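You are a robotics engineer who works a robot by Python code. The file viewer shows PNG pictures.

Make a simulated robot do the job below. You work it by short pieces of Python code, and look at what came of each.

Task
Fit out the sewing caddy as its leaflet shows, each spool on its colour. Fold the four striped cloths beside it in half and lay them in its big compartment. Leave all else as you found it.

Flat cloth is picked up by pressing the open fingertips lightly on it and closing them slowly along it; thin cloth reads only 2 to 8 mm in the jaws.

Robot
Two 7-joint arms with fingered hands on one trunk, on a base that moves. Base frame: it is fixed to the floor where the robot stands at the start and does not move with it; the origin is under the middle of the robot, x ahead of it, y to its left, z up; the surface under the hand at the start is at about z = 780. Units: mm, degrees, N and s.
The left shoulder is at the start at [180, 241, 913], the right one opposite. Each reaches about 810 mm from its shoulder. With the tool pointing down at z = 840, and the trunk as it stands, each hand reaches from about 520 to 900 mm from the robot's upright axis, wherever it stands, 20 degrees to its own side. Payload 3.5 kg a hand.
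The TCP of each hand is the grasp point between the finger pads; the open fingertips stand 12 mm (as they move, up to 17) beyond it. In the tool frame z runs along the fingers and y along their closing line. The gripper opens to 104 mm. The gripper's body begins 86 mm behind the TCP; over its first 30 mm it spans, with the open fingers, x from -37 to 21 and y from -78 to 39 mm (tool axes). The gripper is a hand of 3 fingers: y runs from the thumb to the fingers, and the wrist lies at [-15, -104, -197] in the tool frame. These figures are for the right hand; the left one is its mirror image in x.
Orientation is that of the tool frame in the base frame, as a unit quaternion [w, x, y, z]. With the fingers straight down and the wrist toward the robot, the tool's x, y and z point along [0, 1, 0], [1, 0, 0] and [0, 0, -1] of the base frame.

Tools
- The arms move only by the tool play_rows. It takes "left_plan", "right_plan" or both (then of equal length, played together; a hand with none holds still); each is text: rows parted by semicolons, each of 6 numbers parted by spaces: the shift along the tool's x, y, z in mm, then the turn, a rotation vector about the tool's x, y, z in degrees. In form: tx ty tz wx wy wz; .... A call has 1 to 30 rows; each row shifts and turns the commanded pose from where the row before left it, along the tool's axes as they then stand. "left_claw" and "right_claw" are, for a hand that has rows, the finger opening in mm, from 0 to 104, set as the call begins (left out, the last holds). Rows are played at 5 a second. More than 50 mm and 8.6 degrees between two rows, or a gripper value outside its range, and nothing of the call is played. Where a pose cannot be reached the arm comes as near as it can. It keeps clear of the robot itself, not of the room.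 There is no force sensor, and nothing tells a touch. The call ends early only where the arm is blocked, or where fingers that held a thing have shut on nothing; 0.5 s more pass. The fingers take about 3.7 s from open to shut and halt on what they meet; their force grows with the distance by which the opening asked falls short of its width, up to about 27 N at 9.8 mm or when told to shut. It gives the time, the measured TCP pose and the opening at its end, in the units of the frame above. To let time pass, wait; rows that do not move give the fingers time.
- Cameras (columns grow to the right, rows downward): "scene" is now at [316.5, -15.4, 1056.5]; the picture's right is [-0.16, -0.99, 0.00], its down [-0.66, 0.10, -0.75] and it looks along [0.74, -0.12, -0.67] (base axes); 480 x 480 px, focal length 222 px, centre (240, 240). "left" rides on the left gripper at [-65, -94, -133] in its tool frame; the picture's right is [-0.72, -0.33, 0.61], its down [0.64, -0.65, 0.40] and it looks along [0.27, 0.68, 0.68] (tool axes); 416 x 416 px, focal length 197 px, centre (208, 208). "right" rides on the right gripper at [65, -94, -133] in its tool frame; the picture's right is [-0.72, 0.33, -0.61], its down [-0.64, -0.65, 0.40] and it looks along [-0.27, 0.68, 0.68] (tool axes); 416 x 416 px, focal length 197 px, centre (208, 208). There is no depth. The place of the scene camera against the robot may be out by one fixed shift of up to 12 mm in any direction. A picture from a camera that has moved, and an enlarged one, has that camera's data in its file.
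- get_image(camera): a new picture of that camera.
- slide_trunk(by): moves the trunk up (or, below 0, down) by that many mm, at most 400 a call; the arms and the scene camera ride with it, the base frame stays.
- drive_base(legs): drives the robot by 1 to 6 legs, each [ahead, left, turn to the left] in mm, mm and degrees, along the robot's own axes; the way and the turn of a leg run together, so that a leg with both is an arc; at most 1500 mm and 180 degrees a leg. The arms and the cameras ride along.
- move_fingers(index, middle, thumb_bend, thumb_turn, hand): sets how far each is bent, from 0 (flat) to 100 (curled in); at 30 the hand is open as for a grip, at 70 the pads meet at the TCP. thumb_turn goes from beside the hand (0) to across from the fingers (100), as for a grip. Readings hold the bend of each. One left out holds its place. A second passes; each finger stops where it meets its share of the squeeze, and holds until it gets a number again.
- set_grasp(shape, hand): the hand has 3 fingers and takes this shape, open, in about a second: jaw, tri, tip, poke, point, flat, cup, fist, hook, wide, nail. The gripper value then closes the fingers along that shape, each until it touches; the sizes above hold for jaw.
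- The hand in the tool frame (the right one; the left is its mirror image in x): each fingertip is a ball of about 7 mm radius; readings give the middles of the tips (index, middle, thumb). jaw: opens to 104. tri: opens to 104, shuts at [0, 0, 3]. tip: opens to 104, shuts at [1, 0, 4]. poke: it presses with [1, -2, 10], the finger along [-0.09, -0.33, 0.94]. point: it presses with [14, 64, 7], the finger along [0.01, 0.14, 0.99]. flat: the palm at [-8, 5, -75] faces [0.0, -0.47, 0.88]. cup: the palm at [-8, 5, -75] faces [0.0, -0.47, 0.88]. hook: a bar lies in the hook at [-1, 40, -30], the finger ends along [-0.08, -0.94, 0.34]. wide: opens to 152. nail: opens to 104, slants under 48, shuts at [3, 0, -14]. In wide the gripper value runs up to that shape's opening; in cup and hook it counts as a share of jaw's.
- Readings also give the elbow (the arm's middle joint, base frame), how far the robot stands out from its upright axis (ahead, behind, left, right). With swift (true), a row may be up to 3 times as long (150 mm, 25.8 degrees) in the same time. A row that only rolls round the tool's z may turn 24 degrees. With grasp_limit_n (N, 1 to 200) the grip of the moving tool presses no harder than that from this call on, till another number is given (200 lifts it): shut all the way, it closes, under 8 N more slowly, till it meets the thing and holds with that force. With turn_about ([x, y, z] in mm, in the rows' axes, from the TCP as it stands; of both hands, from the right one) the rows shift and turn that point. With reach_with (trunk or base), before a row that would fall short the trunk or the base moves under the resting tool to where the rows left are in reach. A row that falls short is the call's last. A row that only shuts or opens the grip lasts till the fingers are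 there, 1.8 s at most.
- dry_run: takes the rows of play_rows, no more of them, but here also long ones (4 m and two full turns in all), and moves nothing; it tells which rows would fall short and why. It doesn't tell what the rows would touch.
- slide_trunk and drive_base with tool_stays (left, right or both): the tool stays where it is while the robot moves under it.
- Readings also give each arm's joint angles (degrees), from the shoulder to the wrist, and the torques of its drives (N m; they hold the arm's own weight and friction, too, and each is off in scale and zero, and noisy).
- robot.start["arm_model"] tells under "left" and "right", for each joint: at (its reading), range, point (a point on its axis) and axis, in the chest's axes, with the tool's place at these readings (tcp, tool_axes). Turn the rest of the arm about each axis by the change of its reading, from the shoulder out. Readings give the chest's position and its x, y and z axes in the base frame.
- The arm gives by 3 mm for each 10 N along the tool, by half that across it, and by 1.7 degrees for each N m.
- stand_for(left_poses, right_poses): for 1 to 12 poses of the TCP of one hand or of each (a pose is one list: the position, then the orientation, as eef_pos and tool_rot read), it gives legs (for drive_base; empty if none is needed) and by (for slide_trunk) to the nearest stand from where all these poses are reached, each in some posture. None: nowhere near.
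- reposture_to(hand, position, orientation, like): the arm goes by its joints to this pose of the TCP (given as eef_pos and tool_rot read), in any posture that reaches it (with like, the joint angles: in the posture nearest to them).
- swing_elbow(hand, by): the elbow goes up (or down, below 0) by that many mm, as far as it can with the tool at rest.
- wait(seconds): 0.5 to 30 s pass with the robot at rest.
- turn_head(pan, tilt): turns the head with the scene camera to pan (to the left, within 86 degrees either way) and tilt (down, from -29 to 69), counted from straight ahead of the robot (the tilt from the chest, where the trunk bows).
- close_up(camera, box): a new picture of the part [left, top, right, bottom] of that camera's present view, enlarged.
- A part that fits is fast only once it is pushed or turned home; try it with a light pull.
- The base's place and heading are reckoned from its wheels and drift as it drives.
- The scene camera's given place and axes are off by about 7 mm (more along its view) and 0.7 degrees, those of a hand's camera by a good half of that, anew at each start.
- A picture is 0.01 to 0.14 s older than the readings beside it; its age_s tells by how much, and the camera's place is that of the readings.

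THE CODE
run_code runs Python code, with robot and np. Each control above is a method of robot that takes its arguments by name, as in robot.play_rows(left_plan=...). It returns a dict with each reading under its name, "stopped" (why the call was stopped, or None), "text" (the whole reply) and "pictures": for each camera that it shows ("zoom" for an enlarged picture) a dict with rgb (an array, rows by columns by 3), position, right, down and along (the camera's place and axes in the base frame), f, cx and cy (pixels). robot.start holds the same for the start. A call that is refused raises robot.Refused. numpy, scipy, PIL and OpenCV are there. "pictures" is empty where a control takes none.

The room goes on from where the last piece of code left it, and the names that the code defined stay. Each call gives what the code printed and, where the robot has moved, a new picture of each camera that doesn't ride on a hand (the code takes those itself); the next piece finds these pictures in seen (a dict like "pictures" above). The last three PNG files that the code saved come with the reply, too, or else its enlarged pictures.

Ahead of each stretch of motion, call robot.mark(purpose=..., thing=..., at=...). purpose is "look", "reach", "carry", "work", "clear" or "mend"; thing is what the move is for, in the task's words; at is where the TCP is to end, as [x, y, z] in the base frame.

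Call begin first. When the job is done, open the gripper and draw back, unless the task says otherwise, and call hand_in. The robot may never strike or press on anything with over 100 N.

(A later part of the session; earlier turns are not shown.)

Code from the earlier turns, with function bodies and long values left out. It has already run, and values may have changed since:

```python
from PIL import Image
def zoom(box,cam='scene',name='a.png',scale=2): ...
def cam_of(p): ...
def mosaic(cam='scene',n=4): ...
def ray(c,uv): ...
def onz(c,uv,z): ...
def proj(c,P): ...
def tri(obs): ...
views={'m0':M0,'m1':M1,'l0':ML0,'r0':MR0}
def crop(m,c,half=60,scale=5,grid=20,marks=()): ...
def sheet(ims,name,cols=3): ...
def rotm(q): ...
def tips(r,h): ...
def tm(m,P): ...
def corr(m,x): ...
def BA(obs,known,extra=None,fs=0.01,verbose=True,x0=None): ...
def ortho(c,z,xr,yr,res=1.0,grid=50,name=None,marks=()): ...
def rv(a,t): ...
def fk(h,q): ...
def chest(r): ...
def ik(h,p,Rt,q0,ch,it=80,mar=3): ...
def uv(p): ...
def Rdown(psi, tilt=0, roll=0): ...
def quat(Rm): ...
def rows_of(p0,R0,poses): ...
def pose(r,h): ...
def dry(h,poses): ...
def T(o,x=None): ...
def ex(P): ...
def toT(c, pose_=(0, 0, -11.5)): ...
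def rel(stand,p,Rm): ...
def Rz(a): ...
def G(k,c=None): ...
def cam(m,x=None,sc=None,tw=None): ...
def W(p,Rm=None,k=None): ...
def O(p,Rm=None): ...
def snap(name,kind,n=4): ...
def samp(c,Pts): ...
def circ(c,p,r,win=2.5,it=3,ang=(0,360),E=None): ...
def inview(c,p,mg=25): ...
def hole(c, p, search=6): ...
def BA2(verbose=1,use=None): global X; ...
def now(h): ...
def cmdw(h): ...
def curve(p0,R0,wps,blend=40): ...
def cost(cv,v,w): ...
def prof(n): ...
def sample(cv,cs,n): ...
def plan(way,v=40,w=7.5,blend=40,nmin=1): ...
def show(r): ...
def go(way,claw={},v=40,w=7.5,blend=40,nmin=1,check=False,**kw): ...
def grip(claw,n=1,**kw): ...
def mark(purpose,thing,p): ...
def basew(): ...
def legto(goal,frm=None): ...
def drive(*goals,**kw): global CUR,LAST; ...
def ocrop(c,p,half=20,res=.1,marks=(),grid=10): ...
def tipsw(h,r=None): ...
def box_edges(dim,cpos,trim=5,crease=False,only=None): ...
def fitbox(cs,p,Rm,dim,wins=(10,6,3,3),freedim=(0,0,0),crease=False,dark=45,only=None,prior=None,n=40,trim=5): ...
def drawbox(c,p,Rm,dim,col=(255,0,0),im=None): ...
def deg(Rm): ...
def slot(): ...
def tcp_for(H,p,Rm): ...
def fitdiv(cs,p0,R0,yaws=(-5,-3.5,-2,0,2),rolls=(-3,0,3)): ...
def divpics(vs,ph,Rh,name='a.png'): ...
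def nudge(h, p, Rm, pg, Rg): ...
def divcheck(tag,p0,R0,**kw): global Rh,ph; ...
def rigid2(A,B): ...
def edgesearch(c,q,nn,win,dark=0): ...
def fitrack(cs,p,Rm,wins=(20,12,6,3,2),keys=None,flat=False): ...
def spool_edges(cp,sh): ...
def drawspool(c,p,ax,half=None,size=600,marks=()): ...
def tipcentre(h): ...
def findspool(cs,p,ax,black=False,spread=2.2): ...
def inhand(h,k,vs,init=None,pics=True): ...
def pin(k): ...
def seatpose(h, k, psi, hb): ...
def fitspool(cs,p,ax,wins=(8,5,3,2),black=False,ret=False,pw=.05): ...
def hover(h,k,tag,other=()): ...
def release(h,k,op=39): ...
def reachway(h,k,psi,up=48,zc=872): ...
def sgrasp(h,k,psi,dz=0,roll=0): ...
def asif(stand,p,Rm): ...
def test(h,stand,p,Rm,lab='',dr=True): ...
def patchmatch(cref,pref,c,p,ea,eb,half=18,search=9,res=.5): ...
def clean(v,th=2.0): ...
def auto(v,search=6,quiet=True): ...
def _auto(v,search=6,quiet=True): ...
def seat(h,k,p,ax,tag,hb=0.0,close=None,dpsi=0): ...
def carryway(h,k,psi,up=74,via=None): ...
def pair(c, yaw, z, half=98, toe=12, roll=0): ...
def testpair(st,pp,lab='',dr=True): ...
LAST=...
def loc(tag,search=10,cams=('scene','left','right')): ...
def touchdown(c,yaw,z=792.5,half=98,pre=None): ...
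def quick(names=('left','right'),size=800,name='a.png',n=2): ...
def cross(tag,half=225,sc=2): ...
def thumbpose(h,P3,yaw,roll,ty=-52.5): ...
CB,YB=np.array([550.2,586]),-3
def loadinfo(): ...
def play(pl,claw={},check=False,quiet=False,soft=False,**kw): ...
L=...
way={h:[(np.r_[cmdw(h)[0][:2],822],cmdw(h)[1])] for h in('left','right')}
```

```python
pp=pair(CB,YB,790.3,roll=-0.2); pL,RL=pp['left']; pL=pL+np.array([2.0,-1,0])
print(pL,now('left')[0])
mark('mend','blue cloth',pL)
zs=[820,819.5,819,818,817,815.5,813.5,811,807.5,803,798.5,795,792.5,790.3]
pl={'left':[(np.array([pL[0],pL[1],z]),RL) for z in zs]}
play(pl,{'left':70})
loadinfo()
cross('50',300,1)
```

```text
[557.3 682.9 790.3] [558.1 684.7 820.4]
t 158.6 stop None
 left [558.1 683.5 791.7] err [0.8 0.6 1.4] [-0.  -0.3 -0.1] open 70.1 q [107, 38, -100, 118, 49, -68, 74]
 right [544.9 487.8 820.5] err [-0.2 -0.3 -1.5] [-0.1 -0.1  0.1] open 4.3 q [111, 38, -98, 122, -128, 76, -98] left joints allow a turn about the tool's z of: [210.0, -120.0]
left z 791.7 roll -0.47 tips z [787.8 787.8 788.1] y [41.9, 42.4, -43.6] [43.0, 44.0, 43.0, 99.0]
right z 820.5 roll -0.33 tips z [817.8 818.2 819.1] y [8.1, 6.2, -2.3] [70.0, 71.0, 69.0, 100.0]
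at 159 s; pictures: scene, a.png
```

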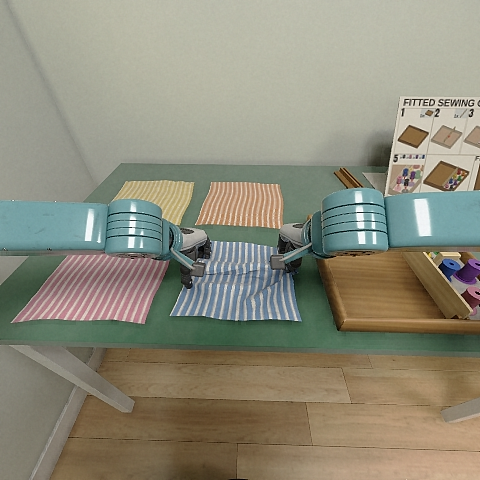

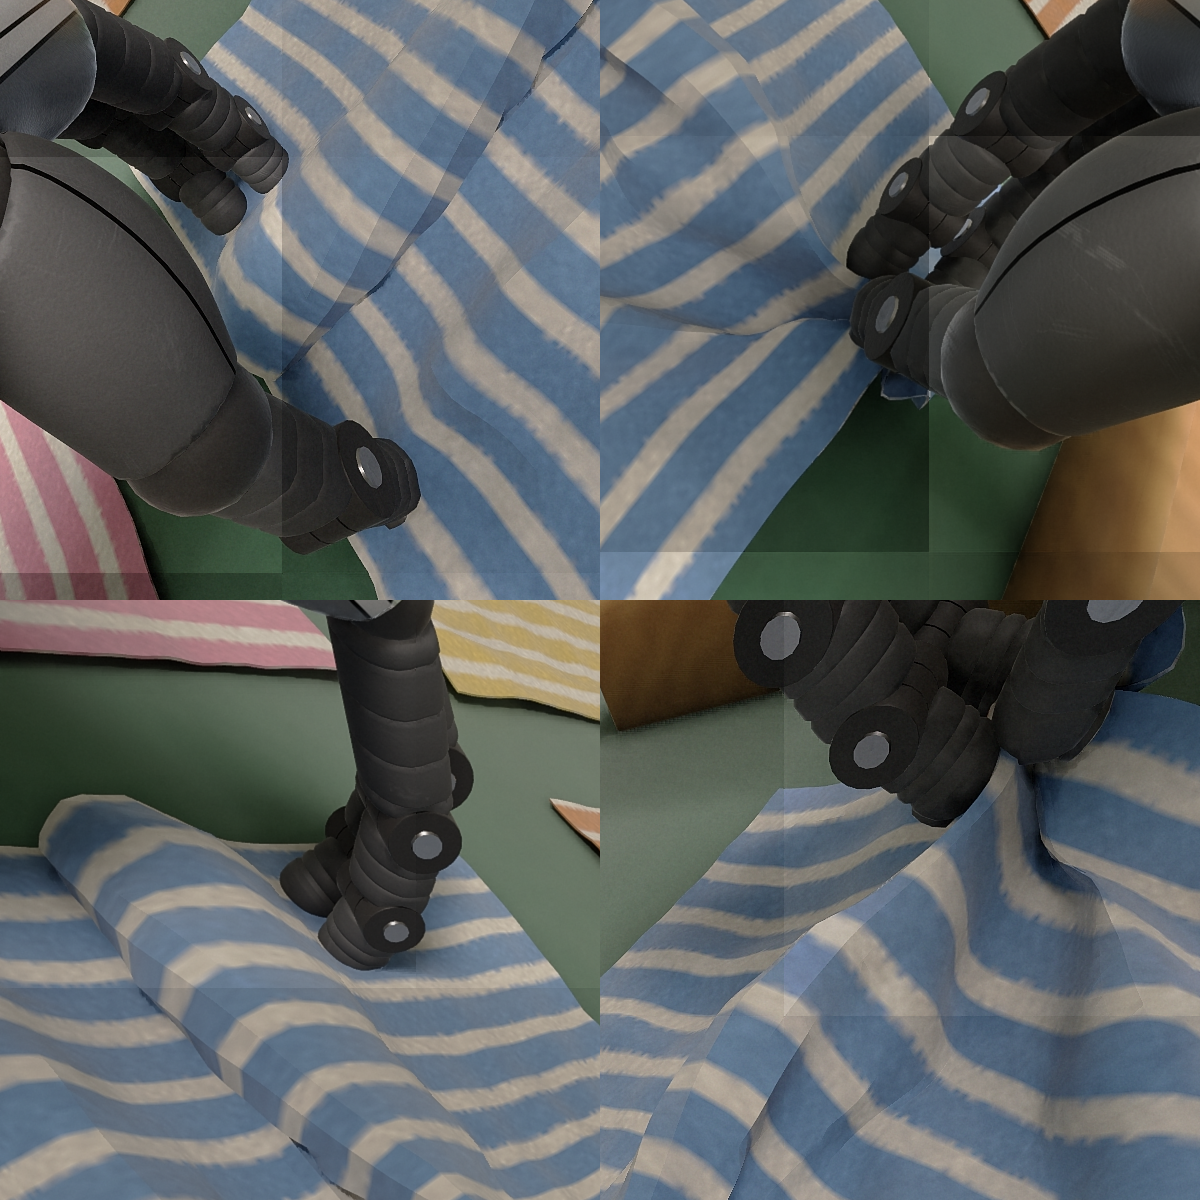

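```python
p_,R_=cmdw('left')
pl={'left':[(p_+[0,0,-0.8],R_)]*5}
play(pl,{'left':34},soft=True)
loadinfo()
cross('51',300,1)
```

```text
t 160.7 stop None
 left [559.9 682.6 791.4] err [ 2.6 -0.3  1.9] [-0.1 -0.5 -0.2] open 21.1 q [107, 38, -100, 117, 49, -68, 74]
 right [545.  487.6 820.6] err [-0.  -0.5 -1.4] [-0.1 -0.1  0.1] open 4.3 q [111, 38, -98, 122, -128, 76, -98] left joints allow a turn about the tool's z of: [210.0, -120.0]
left z 791.4 roll -0.73 tips z [788.6 788.3 788.9] y [13.1, 18.4, -15.9] [66.0, 62.0, 62.0, 100.0]
right z 820.6 roll -0.33 tips z [817.9 818.3 819.2] y [8.1, 6.2, -2.3] [70.0, 71.0, 69.0, 100.0]
at 161 s; pictures: scene, a.png
```

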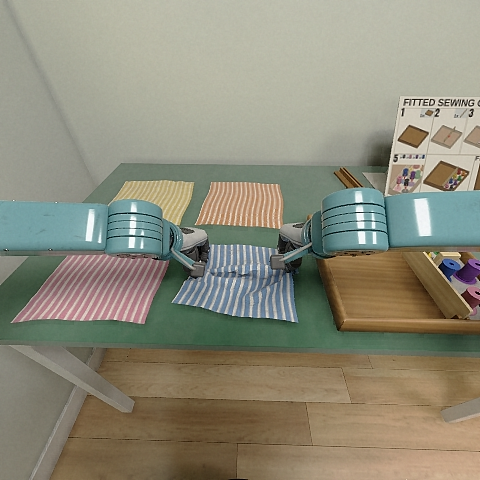

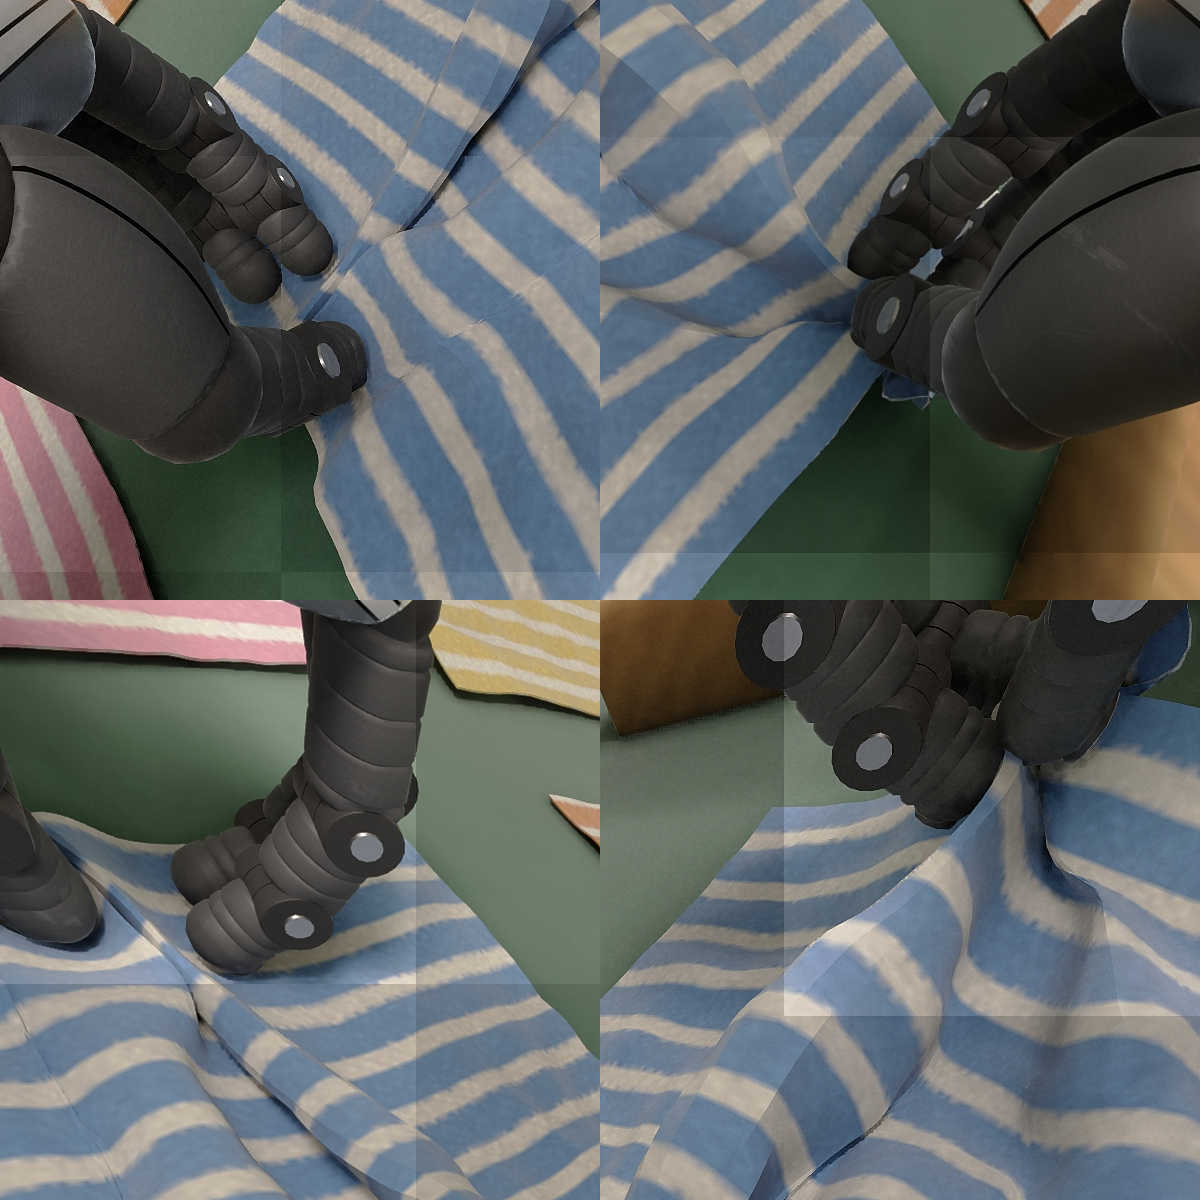

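```python
ims=[ortho(cam(views[v]),783,(400,700),(440,760),0.5,grid=50) for v in('m50','m51','l50','l51')]
sheet(ims,'a.png',2)
c=cam(views['r51']); q=proj(c,now('left')[0]); 
c0=cam(views['r50']); q0=proj(c0,now('left')[0]); 
sheet([crop(views['r50'],q0+[80,0],200,3,0),crop(views['r51'],q+[30,0],200,3,0)],'b.png',2)
print(LAST['text'])
```

```text
t: 160.7
left_eef_pos: [685.2, 543.5, 791.4]
left_tool_rot: [0.005, 0.852, 0.523, 0.004]
left_opening: 21.1
left_shape: jaw
left_bend: [66.0, 62.0, 62.0, 100.0]
left_fingertips: [[-5.5, 13.1, 3.0], [11.4, 18.4, 3.4], [-1.3, -15.9, 2.3]]
left_joint angles: [107.2, 38.0, -99.9, 117.4, 48.9, -67.5, 74.4]
left_joint torques: [8.45, -0.52, 2.68, -0.2, 0.75, -0.28, -0.24]
left_elbow: [573.0, 881.0, 1032.0]
right_eef_pos: [631.2, 355.6, 820.6]
right_tool_rot: [0.003, 0.723, 0.691, 0.001]
right_opening: 4.3
right_shape: jaw
right_bend: [70.0, 71.0, 69.0, 100.0]
right_fingertips: [[7.0, 8.1, 2.7], [-10.8, 6.2, 2.4], [1.1, -2.3, 1.4]]
right_joint angles: [110.7, 37.6, -97.9, 121.9, -127.8, 76.3, -97.9]
right_joint torques: [10.89, -0.55, 6.57, -0.24, -0.56, -0.01, 0.03]
right_elbow: [416.0, 90.0, 1048.0]
left joints allow a turn about the tool's z of: [210.0, -120.0]
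trunk travel left (down, up): [-136.0, 618.0]
robot x, y, heading: [121.9, 559.1, -11.1]
stands out: [620.0, 240.0, 470.0, 460.0]
chest position: [225.0, 538.1, 1042.2]
chest axes: [[0.9373, -0.1867, -0.2943], [0.1954, 0.9807, 0.0002], [0.2886, -0.0577, 0.9557]]
head pan, tilt: [0.0, 42.0]
at 161 s; pictures: a.png
```

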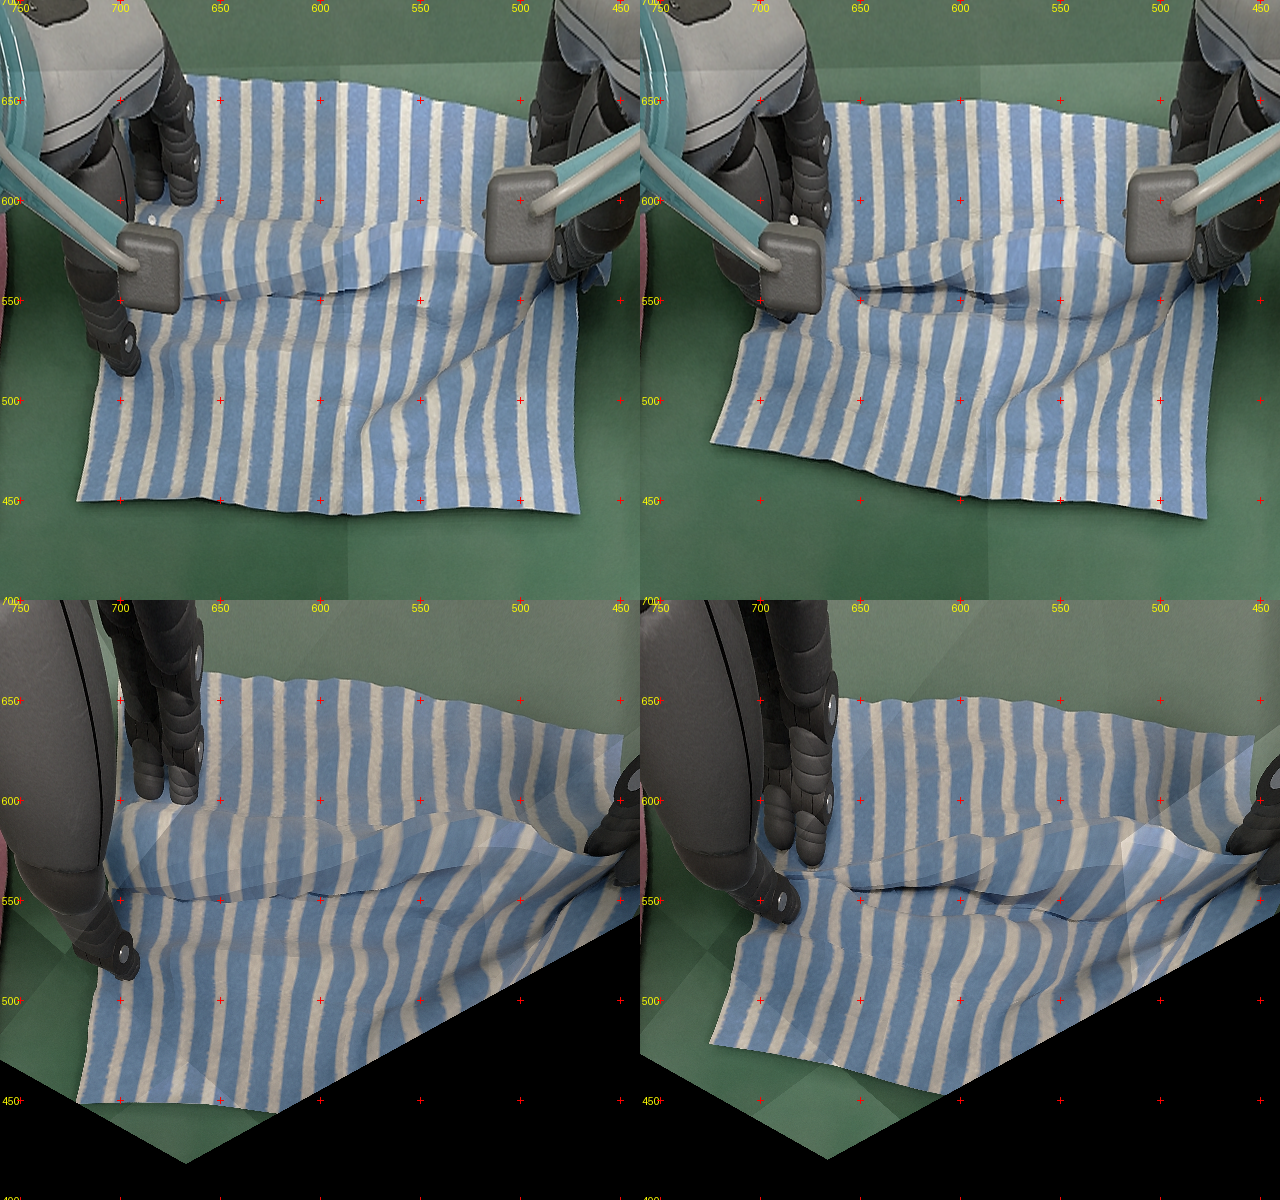

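```python
c=cam(views['r51']); q=proj(c,now('left')[0]); print(q, c['position'])
qq=q/4
ims=[]
for k,hh in(('right',40),('left',40)):
    c=cam(views[k[0]+'51']); qq=proj(c,now('left')[0])/4
    p=robot.close_up(camera=k,box=[int(qq[0]-hh),int(qq[1]-hh),int(qq[0]+hh),int(qq[1]+hh)])['pictures']['zoom']
    ims.append(Image.fromarray(p['rgb']).resize((800,800),Image.BICUBIC))
sheet(ims,'d.png',2)
sheet([Image.fromarray(views[v]['rgb']).resize((900,900),Image.LANCZOS) for v in('r50','r51')],'e.png',2)
```

```text
[137.1 332.7] [446.6 535.5 950.5]
Traceback (most recent call last):
  File "code89", line 7, in <module>
    p=robot.close_up(camera=k,box=[int(qq[0]-hh),int(qq[1]-hh),int(qq[0]+hh),int(qq[1]+hh)])['pictures']['zoom']
      ~~~~~~~~~~~~~~^^^^^^^^^^^^^^^^^^^^^^^^^^^^^^^^^^^^^^^^^^^^^^^^^^^^^^^^^^^^^^^^^^^^^^^^
Refused: -5 is not a number from 0 to 416
at 161 s; pictures: none, as the robot has not moved
```

```python
ims=[Image.fromarray(views['r51']['rgb']).crop((0,170,400,570)).resize((800,800),Image.BICUBIC), crop(views['l51'],proj(cam(views['l51']),now('left')[0]),200,2,0)]
sheet(ims,'d.png',2)
sheet([Image.fromarray(views[v]['rgb']).resize((900,900),Image.LANCZOS) for v in('r50','r51')],'e.png',2)
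```

```text
at 161 s; pictures: d.png, e.png
```

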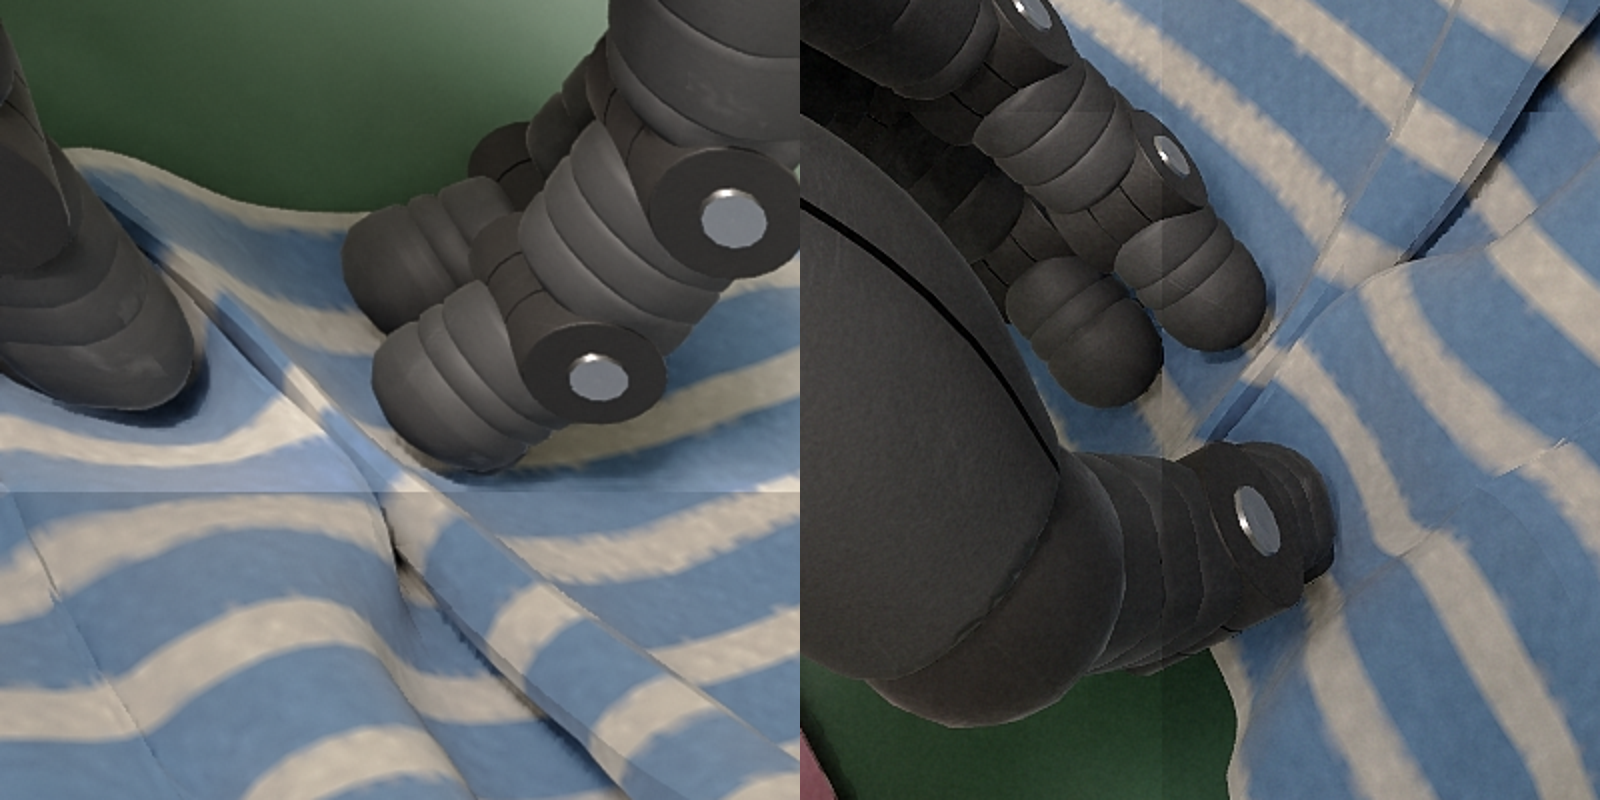

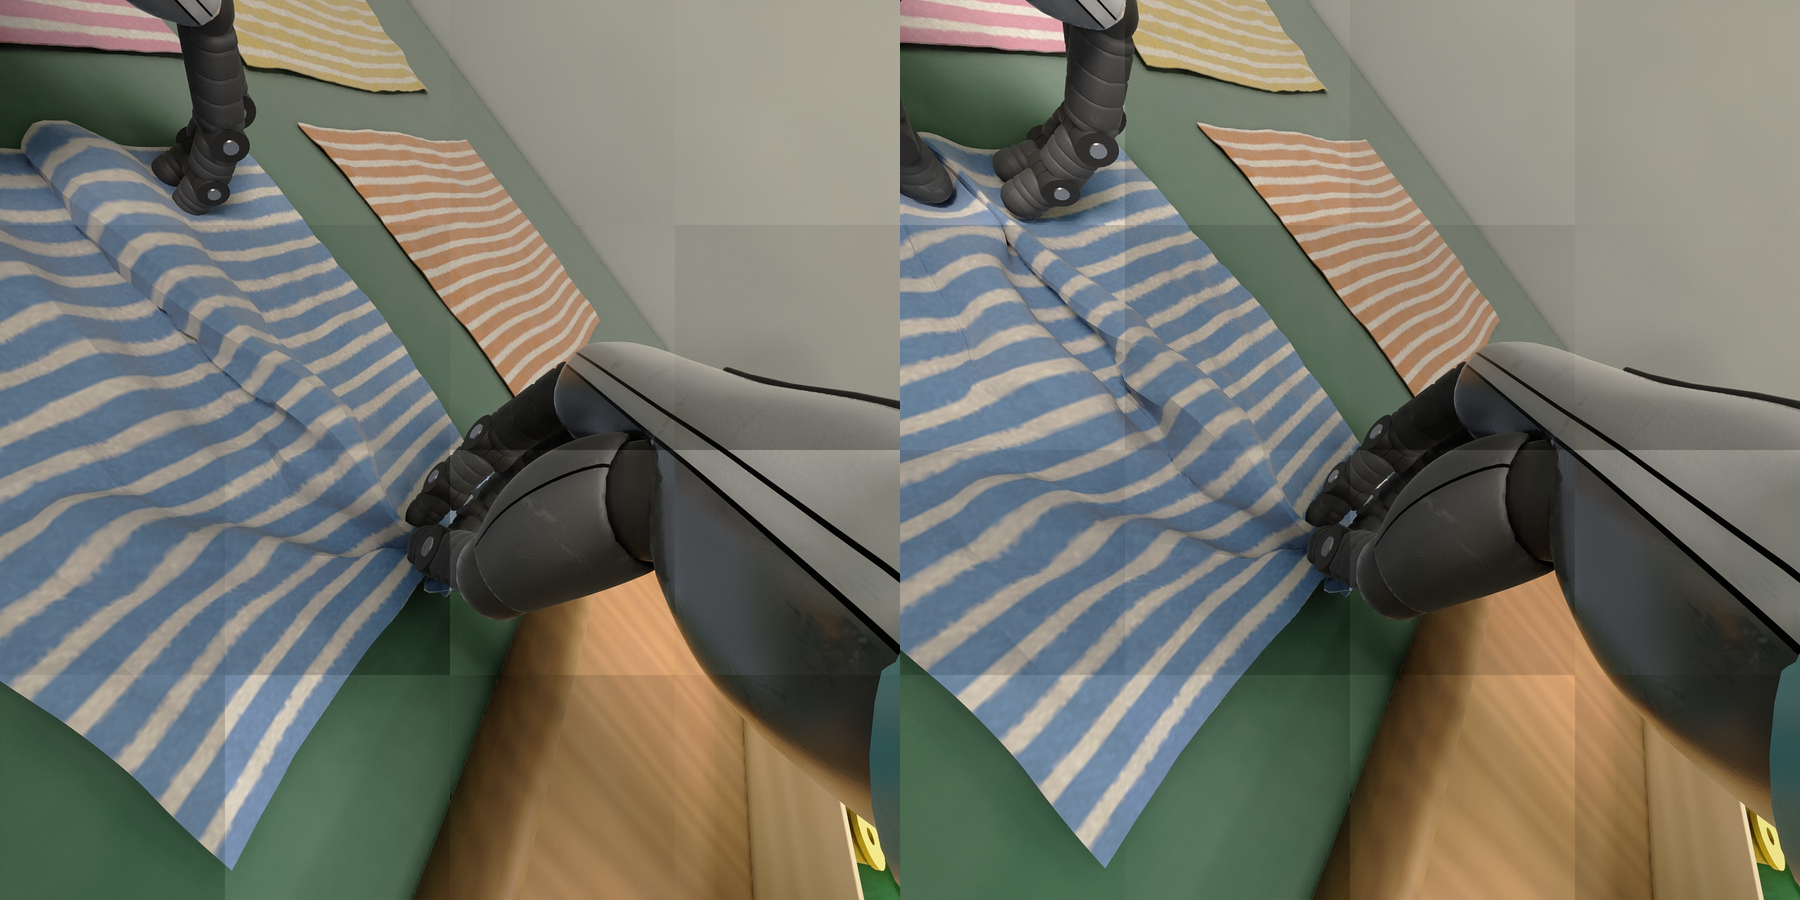

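```python
p_,R_=cmdw('left')
A_=thumbpose('left',[488,703,787.6],-3,-8); B_=thumbpose('left',[420,697,787.6],-3,-8)
mark('mend','blue cloth',B_[0])
pl=plan({'left':[(p_+[0,0,20],R_),(A_[0]+[0,0,16],A_[1]),(A_[0]+[0,0,4],A_[1])]},v=6,w=2,blend=6)
pl['left'][0]=(p_+[0,0,8],R_); pl['left'][1]=(p_+[0,0,14],R_); pl['left'][2]=(pl['left'][3][0]*.5+(p_+[0,0,16])*.5,R_)
pl['left'].append(A_)
print(len(pl['left']),[np.round(p,1).tolist() for p,_ in pl['left']])
n=7
for s in np.cumsum(prof(n))/prof(n).sum(): pl['left'].append((A_[0]+(B_[0]-A_[0])*s,A_[1]))
print(play(pl,check=True))
```

```text
11 [[557.3, 682.9, 797.5], [557.3, 682.9, 803.5], [556.1, 683.3, 807.4], [554.9, 683.7, 809.3], [550.1, 685.3, 810.9], [545.3, 686.9, 811.9], [540.5, 688.6, 812.4], [537.9, 689.5, 808.0], [537.9, 689.5, 803.6], [537.9, 689.5, 801.3], [537.9, 689.5, 797.3]]
18 rows: ['every row is in reach']
True
at 161 s; pictures: scene
```

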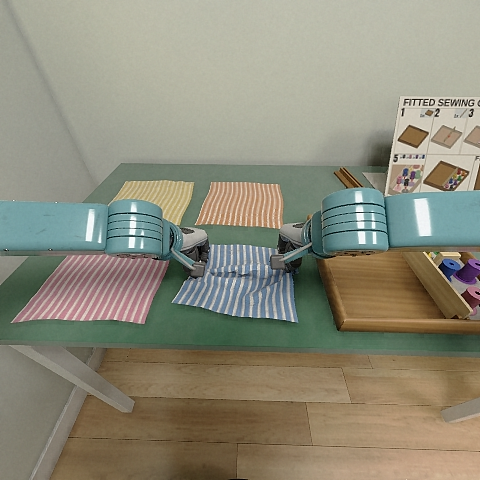

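```python
L_=pl['left']; L_=L_[:10]+[(A_[0]+[0,0,2],A_[1]),A_,A_]+L_[11:]
play({'left':L_},{'left':90},soft=True)
loadinfo()
snap('m52','scene'); snap('l52','left'); snap('r52','right')
sheet([ortho(cam(views[v]),783,(380,700),(440,760),0.5,grid=50) for v in('m52','l52')],'a.png',2)
Image.fromarray(views['r52']['rgb']).resize((900,900),Image.LANCZOS).save('b.png')
```

```text
t 165.3 stop None
 left [471.6 683.9 797.5] err [1.8 0.5 0.2] [ 0.   0.  -0.2] open 90.2 q [105, 41, -102, 141, 33, -83, 91]
 right [545.1 487.8 820.5] err [ 0.  -0.3 -1.5] [-0.1 -0.1  0.1] open 4.3 q [111, 38, -98, 122, -128, 76, -98] left joints allow a turn about the tool's z of: [60.0, -80.0]
left z 797.5 roll -7.77 tips z [801.4 800.6 787.7] y [52.3, 51.9, -54.3] [35.0, 35.0, 35.0, 97.0]
right z 820.5 roll -0.33 tips z [817.8 818.2 819.1] y [8.1, 6.2, -2.3] [70.0, 71.0, 69.0, 100.0]
at 165 s; pictures: scene, a.png, b.png
```

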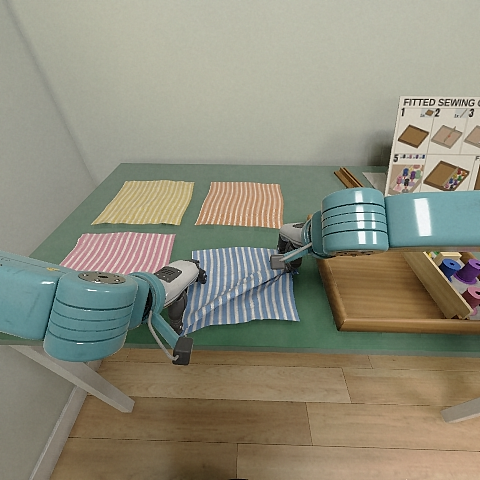

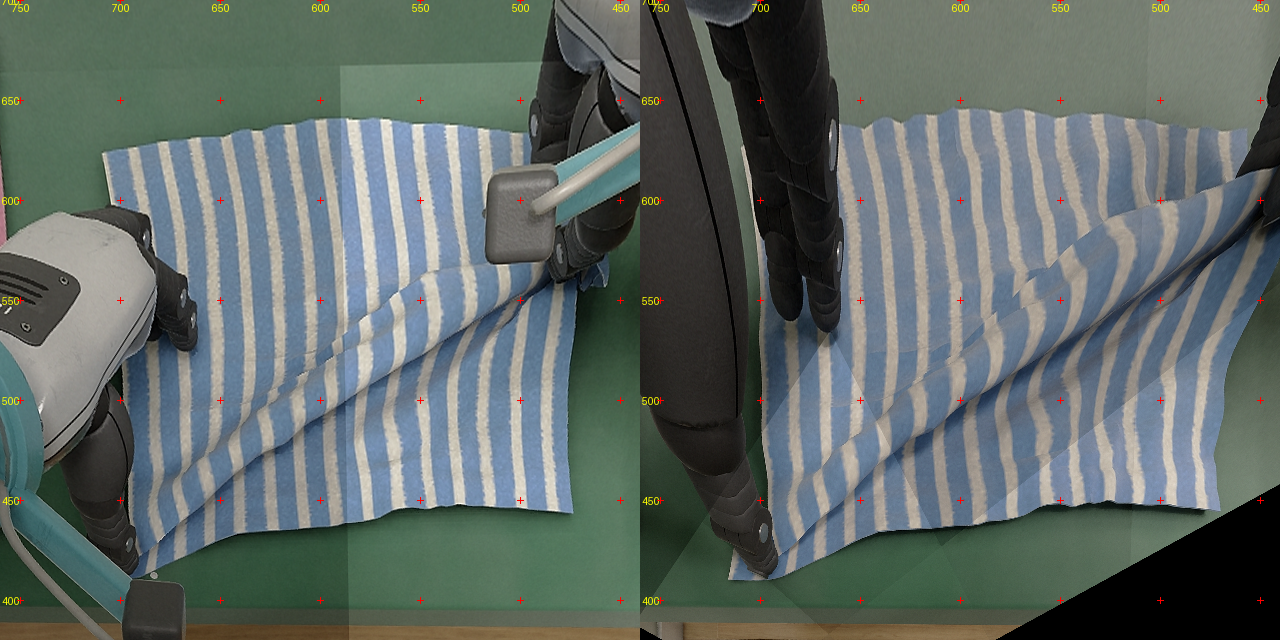

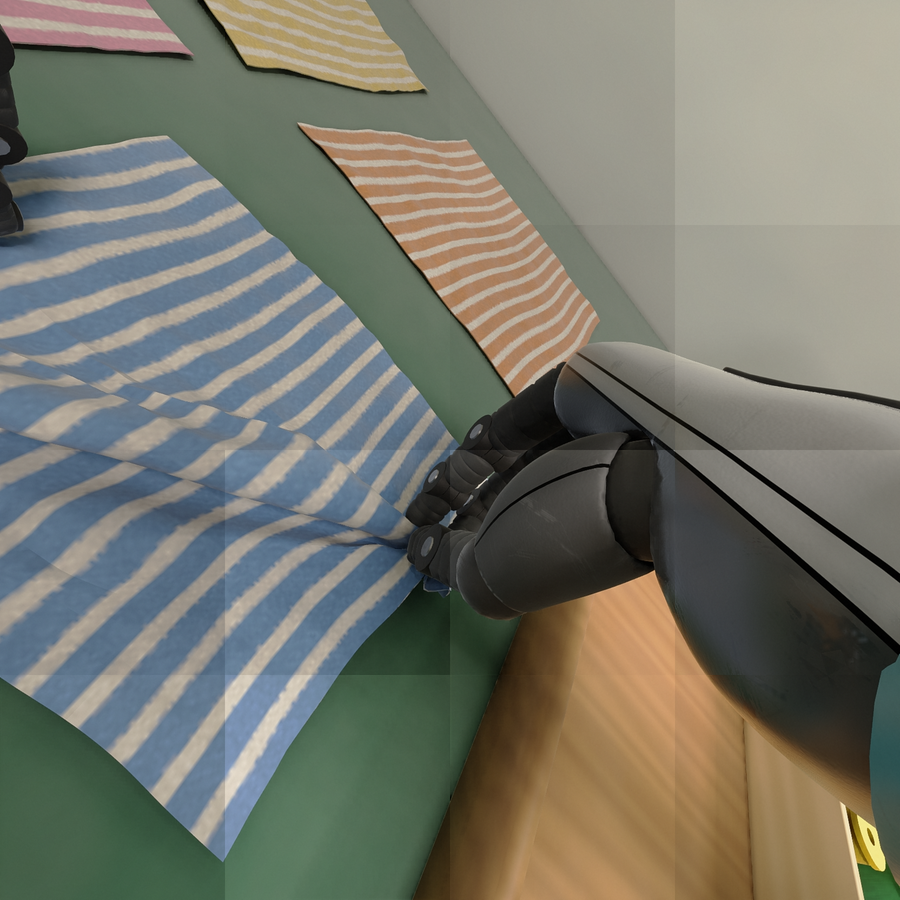

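```python
ortho(cam(views['l52']),783,(400,650),(560,730),0.22,grid=20,name='a.png')
ortho(cam(views['m52']),783,(400,650),(520,730),0.22,grid=20,name='b.png')
print([ (k,views[k]['kind'],views[k]['rd']['t']) for k in views if k[0]=='m'])
```

```text
Traceback (most recent call last):
  File "code93", line 4, in <module>
    print([ (k,views[k]['kind'],views[k]['rd']['t']) for k in views if k[0]=='m'])
                                ~~~~~~~~^^^^^^
KeyError: 'rd'
at 165 s; pictures: a.png, b.png
```

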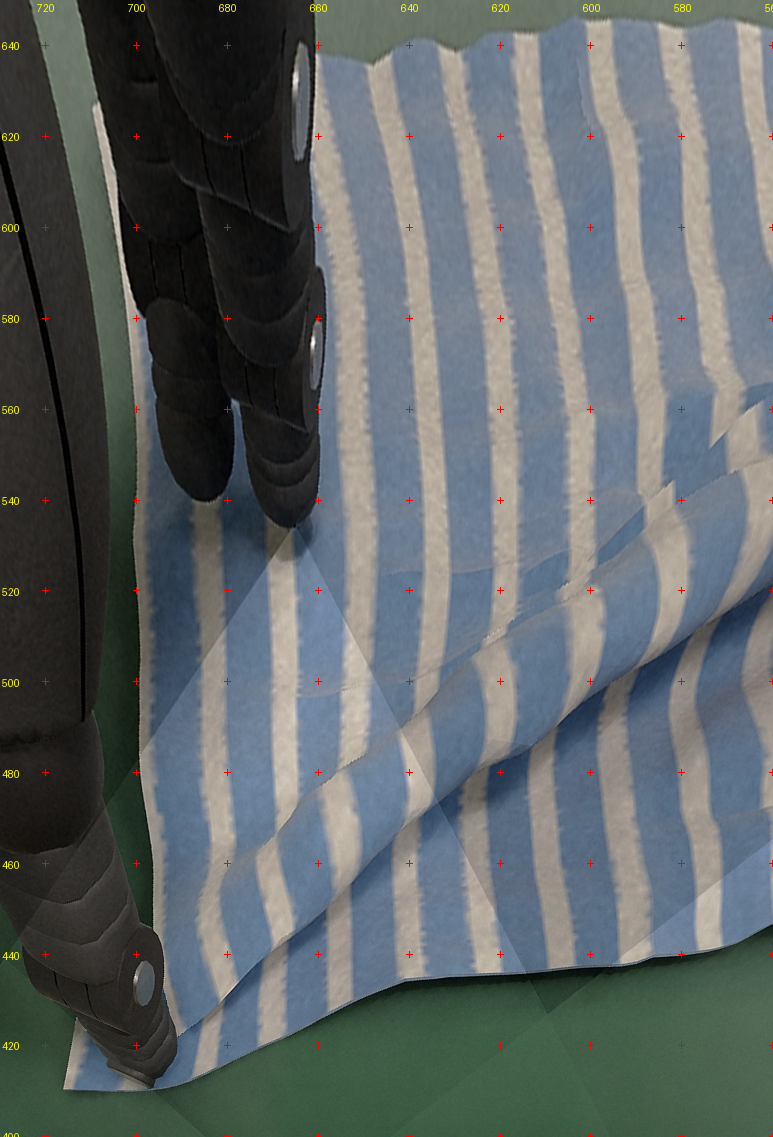

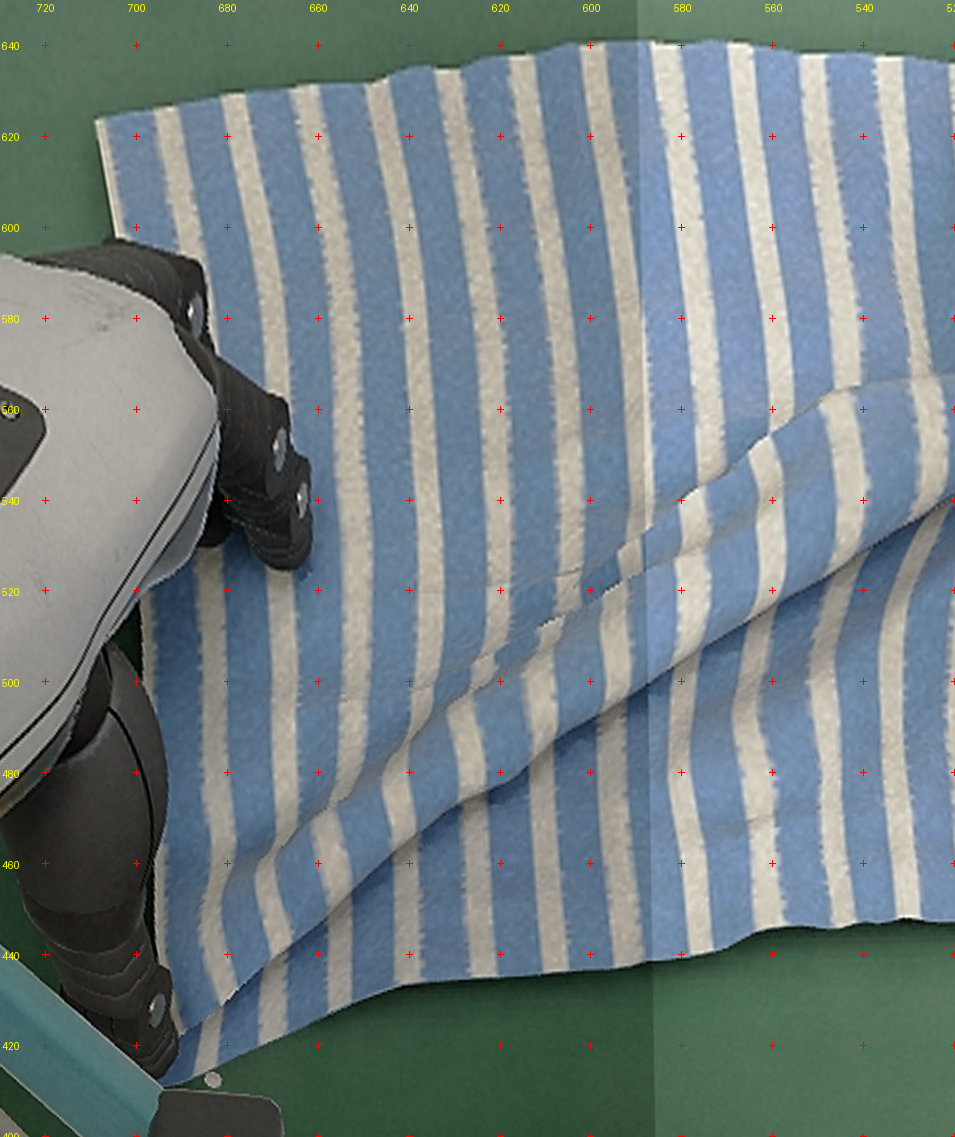

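```python
def lpose(h,c,yaw,z,roll): return np.array([c[0],c[1],z]),Rdown(yaw,0,roll)
Rt=Rdown(-12,0,-0.9); print(Rt, -np.degrees(np.arcsin(Rt[2,1])), pair((0,0),0,0,roll=-0.9)['left'][1])
```

```text
[[ 0.2  1.   0. ]
 [ 1.  -0.2 -0. ]
 [ 0.   0.  -1. ]] -0.9 [[ 0.2  1.   0. ]
 [ 1.  -0.2  0. ]
 [ 0.   0.  -1. ]]
at 165 s; pictures: none, as the robot has not moved
```

```python
pT=np.array([502.,676,790.4]); p_,R_=cmdw('left')
mark('mend','blue cloth',pT)
pl=plan({'left':[(p_+[0,0,17],R_),(pT+[0,0,22],Rt),(pT+[0,0,7],Rt)]},v=11,w=3,blend=8)
pl['left']+= [(pT+[0,0,3],Rt),(pT,Rt)]
print(len(pl['left']))
play(pl,{'left':52})
loadinfo()
cross('53',300,1)
sheet([ortho(cam(views[v]),783,(380,700),(440,760),0.5,grid=50,marks=[t[:2] for t in tipsw('left')]) for v in('m53','l53')],'b.png',2)
print(tipsw('left'))
```

```text
9
t 167.4 stop None
 left [502.9 676.1 792.6] err [0.9 0.1 2.2] [ 0.  -0.3 -0.2] open 51.8 q [105, 38, -99, 130, 44, -78, 86]
 right [544.8 487.8 821. ] err [-0.3 -0.4 -1. ] [-0.1 -0.1  0.1] open 4.3 q [111, 38, -98, 122, -128, 76, -98] left joints allow a turn about the tool's z of: [230.0, -90.0]
left z 792.6 roll -1.14 tips z [789.7 788.9 789.2] y [33.2, 33.2, -33.8] [50.0, 50.0, 50.0, 100.0]
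right z 821.0 roll -0.33 tips z [818.3 818.7 819.6] y [8.1, 6.2, -2.3] [70.0, 71.0, 69.0, 100.0]
[[534.  662.7 789.7]
 [537.6 679.3 788.9]
 [469.9 683.5 789.2]]
at 167 s; pictures: scene, a.png, b.png
```

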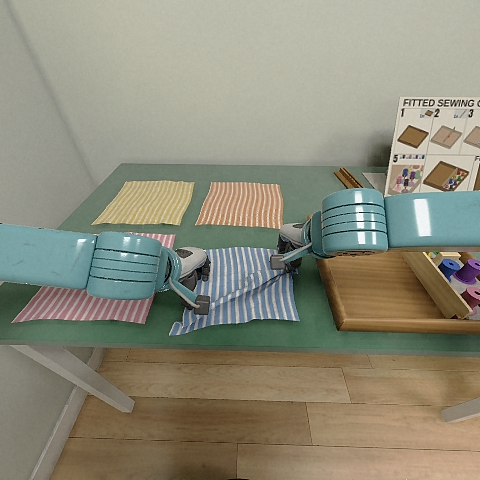

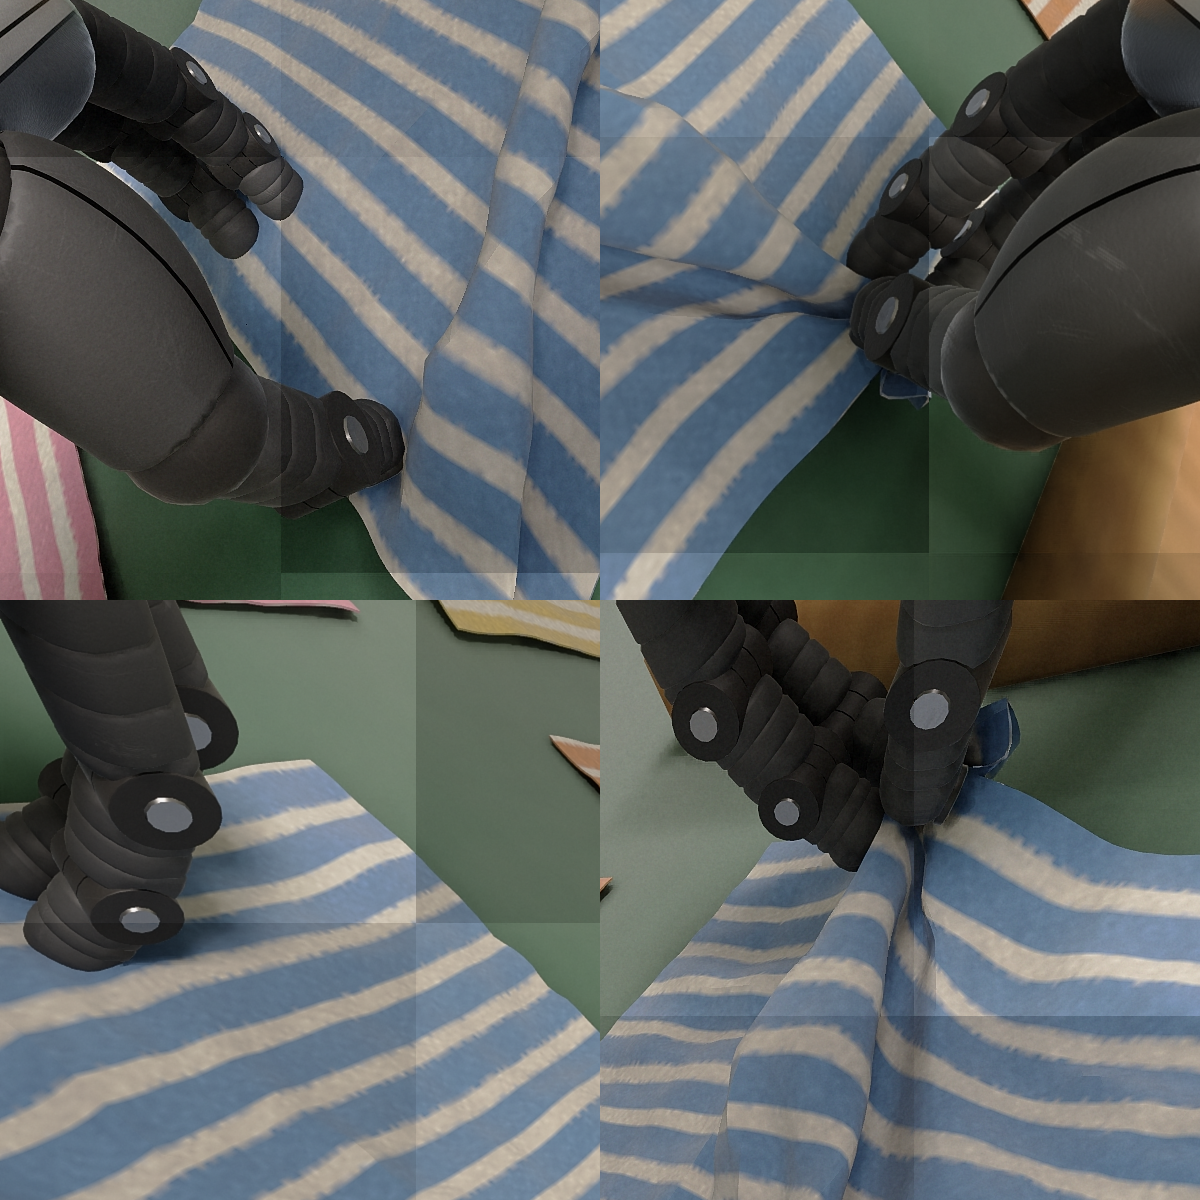

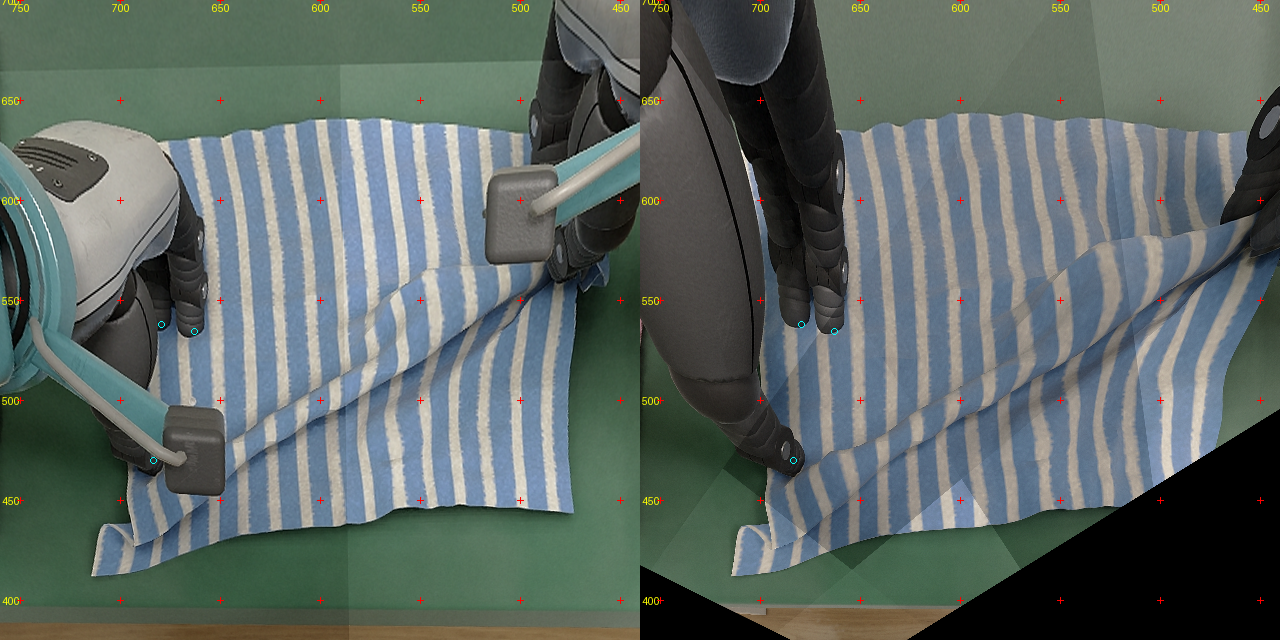

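```python
def sweep_rows(h,z,op,extra=3,n=10,roll1=-2.5):
    p,Rm=cmdw(h); y=Rm[:,1].copy(); y[2]=0; y/=np.linalg.norm(y); psi=np.degrees(np.arctan2(y[1],y[0])); r0=-np.degrees(np.arcsin(Rm[2,1]))
    out=[]
    for i in range(1,n+1):
        s=i/n; q=p+y*(op/2+extra)*s; q[2]=z
        out.append((q,Rdown(psi,0,r0+(roll1-r0)*s**3)))
    return out
rows_=sweep_rows('left',789.9,52)
play({'left':rows_+[rows_[-1]]},{'left':0},soft=True)
loadinfo()
cross('54',300,1)
sheet([ortho(cam(views[v]),783,(380,700),(440,760),0.5,grid=50,marks=[t[:2] for t in tipsw('left')]) for v in('m54','l54')],'b.png',2)
print(tipsw('left'))
```

```text
t 170.1 stop None
 left [527.5 670.  792.3] err [-2.9  0.1  2.4] [ 0.4  0.7 -0.3] open 12.7 q [105, 36, -98, 124, 44, -76, 83]
 right [544.3 487.9 821.2] err [-0.8 -0.3 -0.8] [-0.1 -0.1  0.1] open 4.3 q [111, 38, -98, 122, -128, 76, -98] left joints allow a turn about the tool's z of: [230.0, -100.0]
left z 792.3 roll -1.68 tips z [793.4 790.6 788.1] y [-10.1, -3.0, -33.0] [74.0, 73.0, 55.0, 100.0]
right z 821.2 roll -0.33 tips z [818.5 818.9 819.8] y [8.1, 6.2, -2.3] [70.0, 71.0, 69.0, 100.0]
[[516.6 667.6 793.4]
 [527.  681.5 790.6]
 [495.7 678.7 788.1]]
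at 171 s; pictures: scene, a.png, b.png
```

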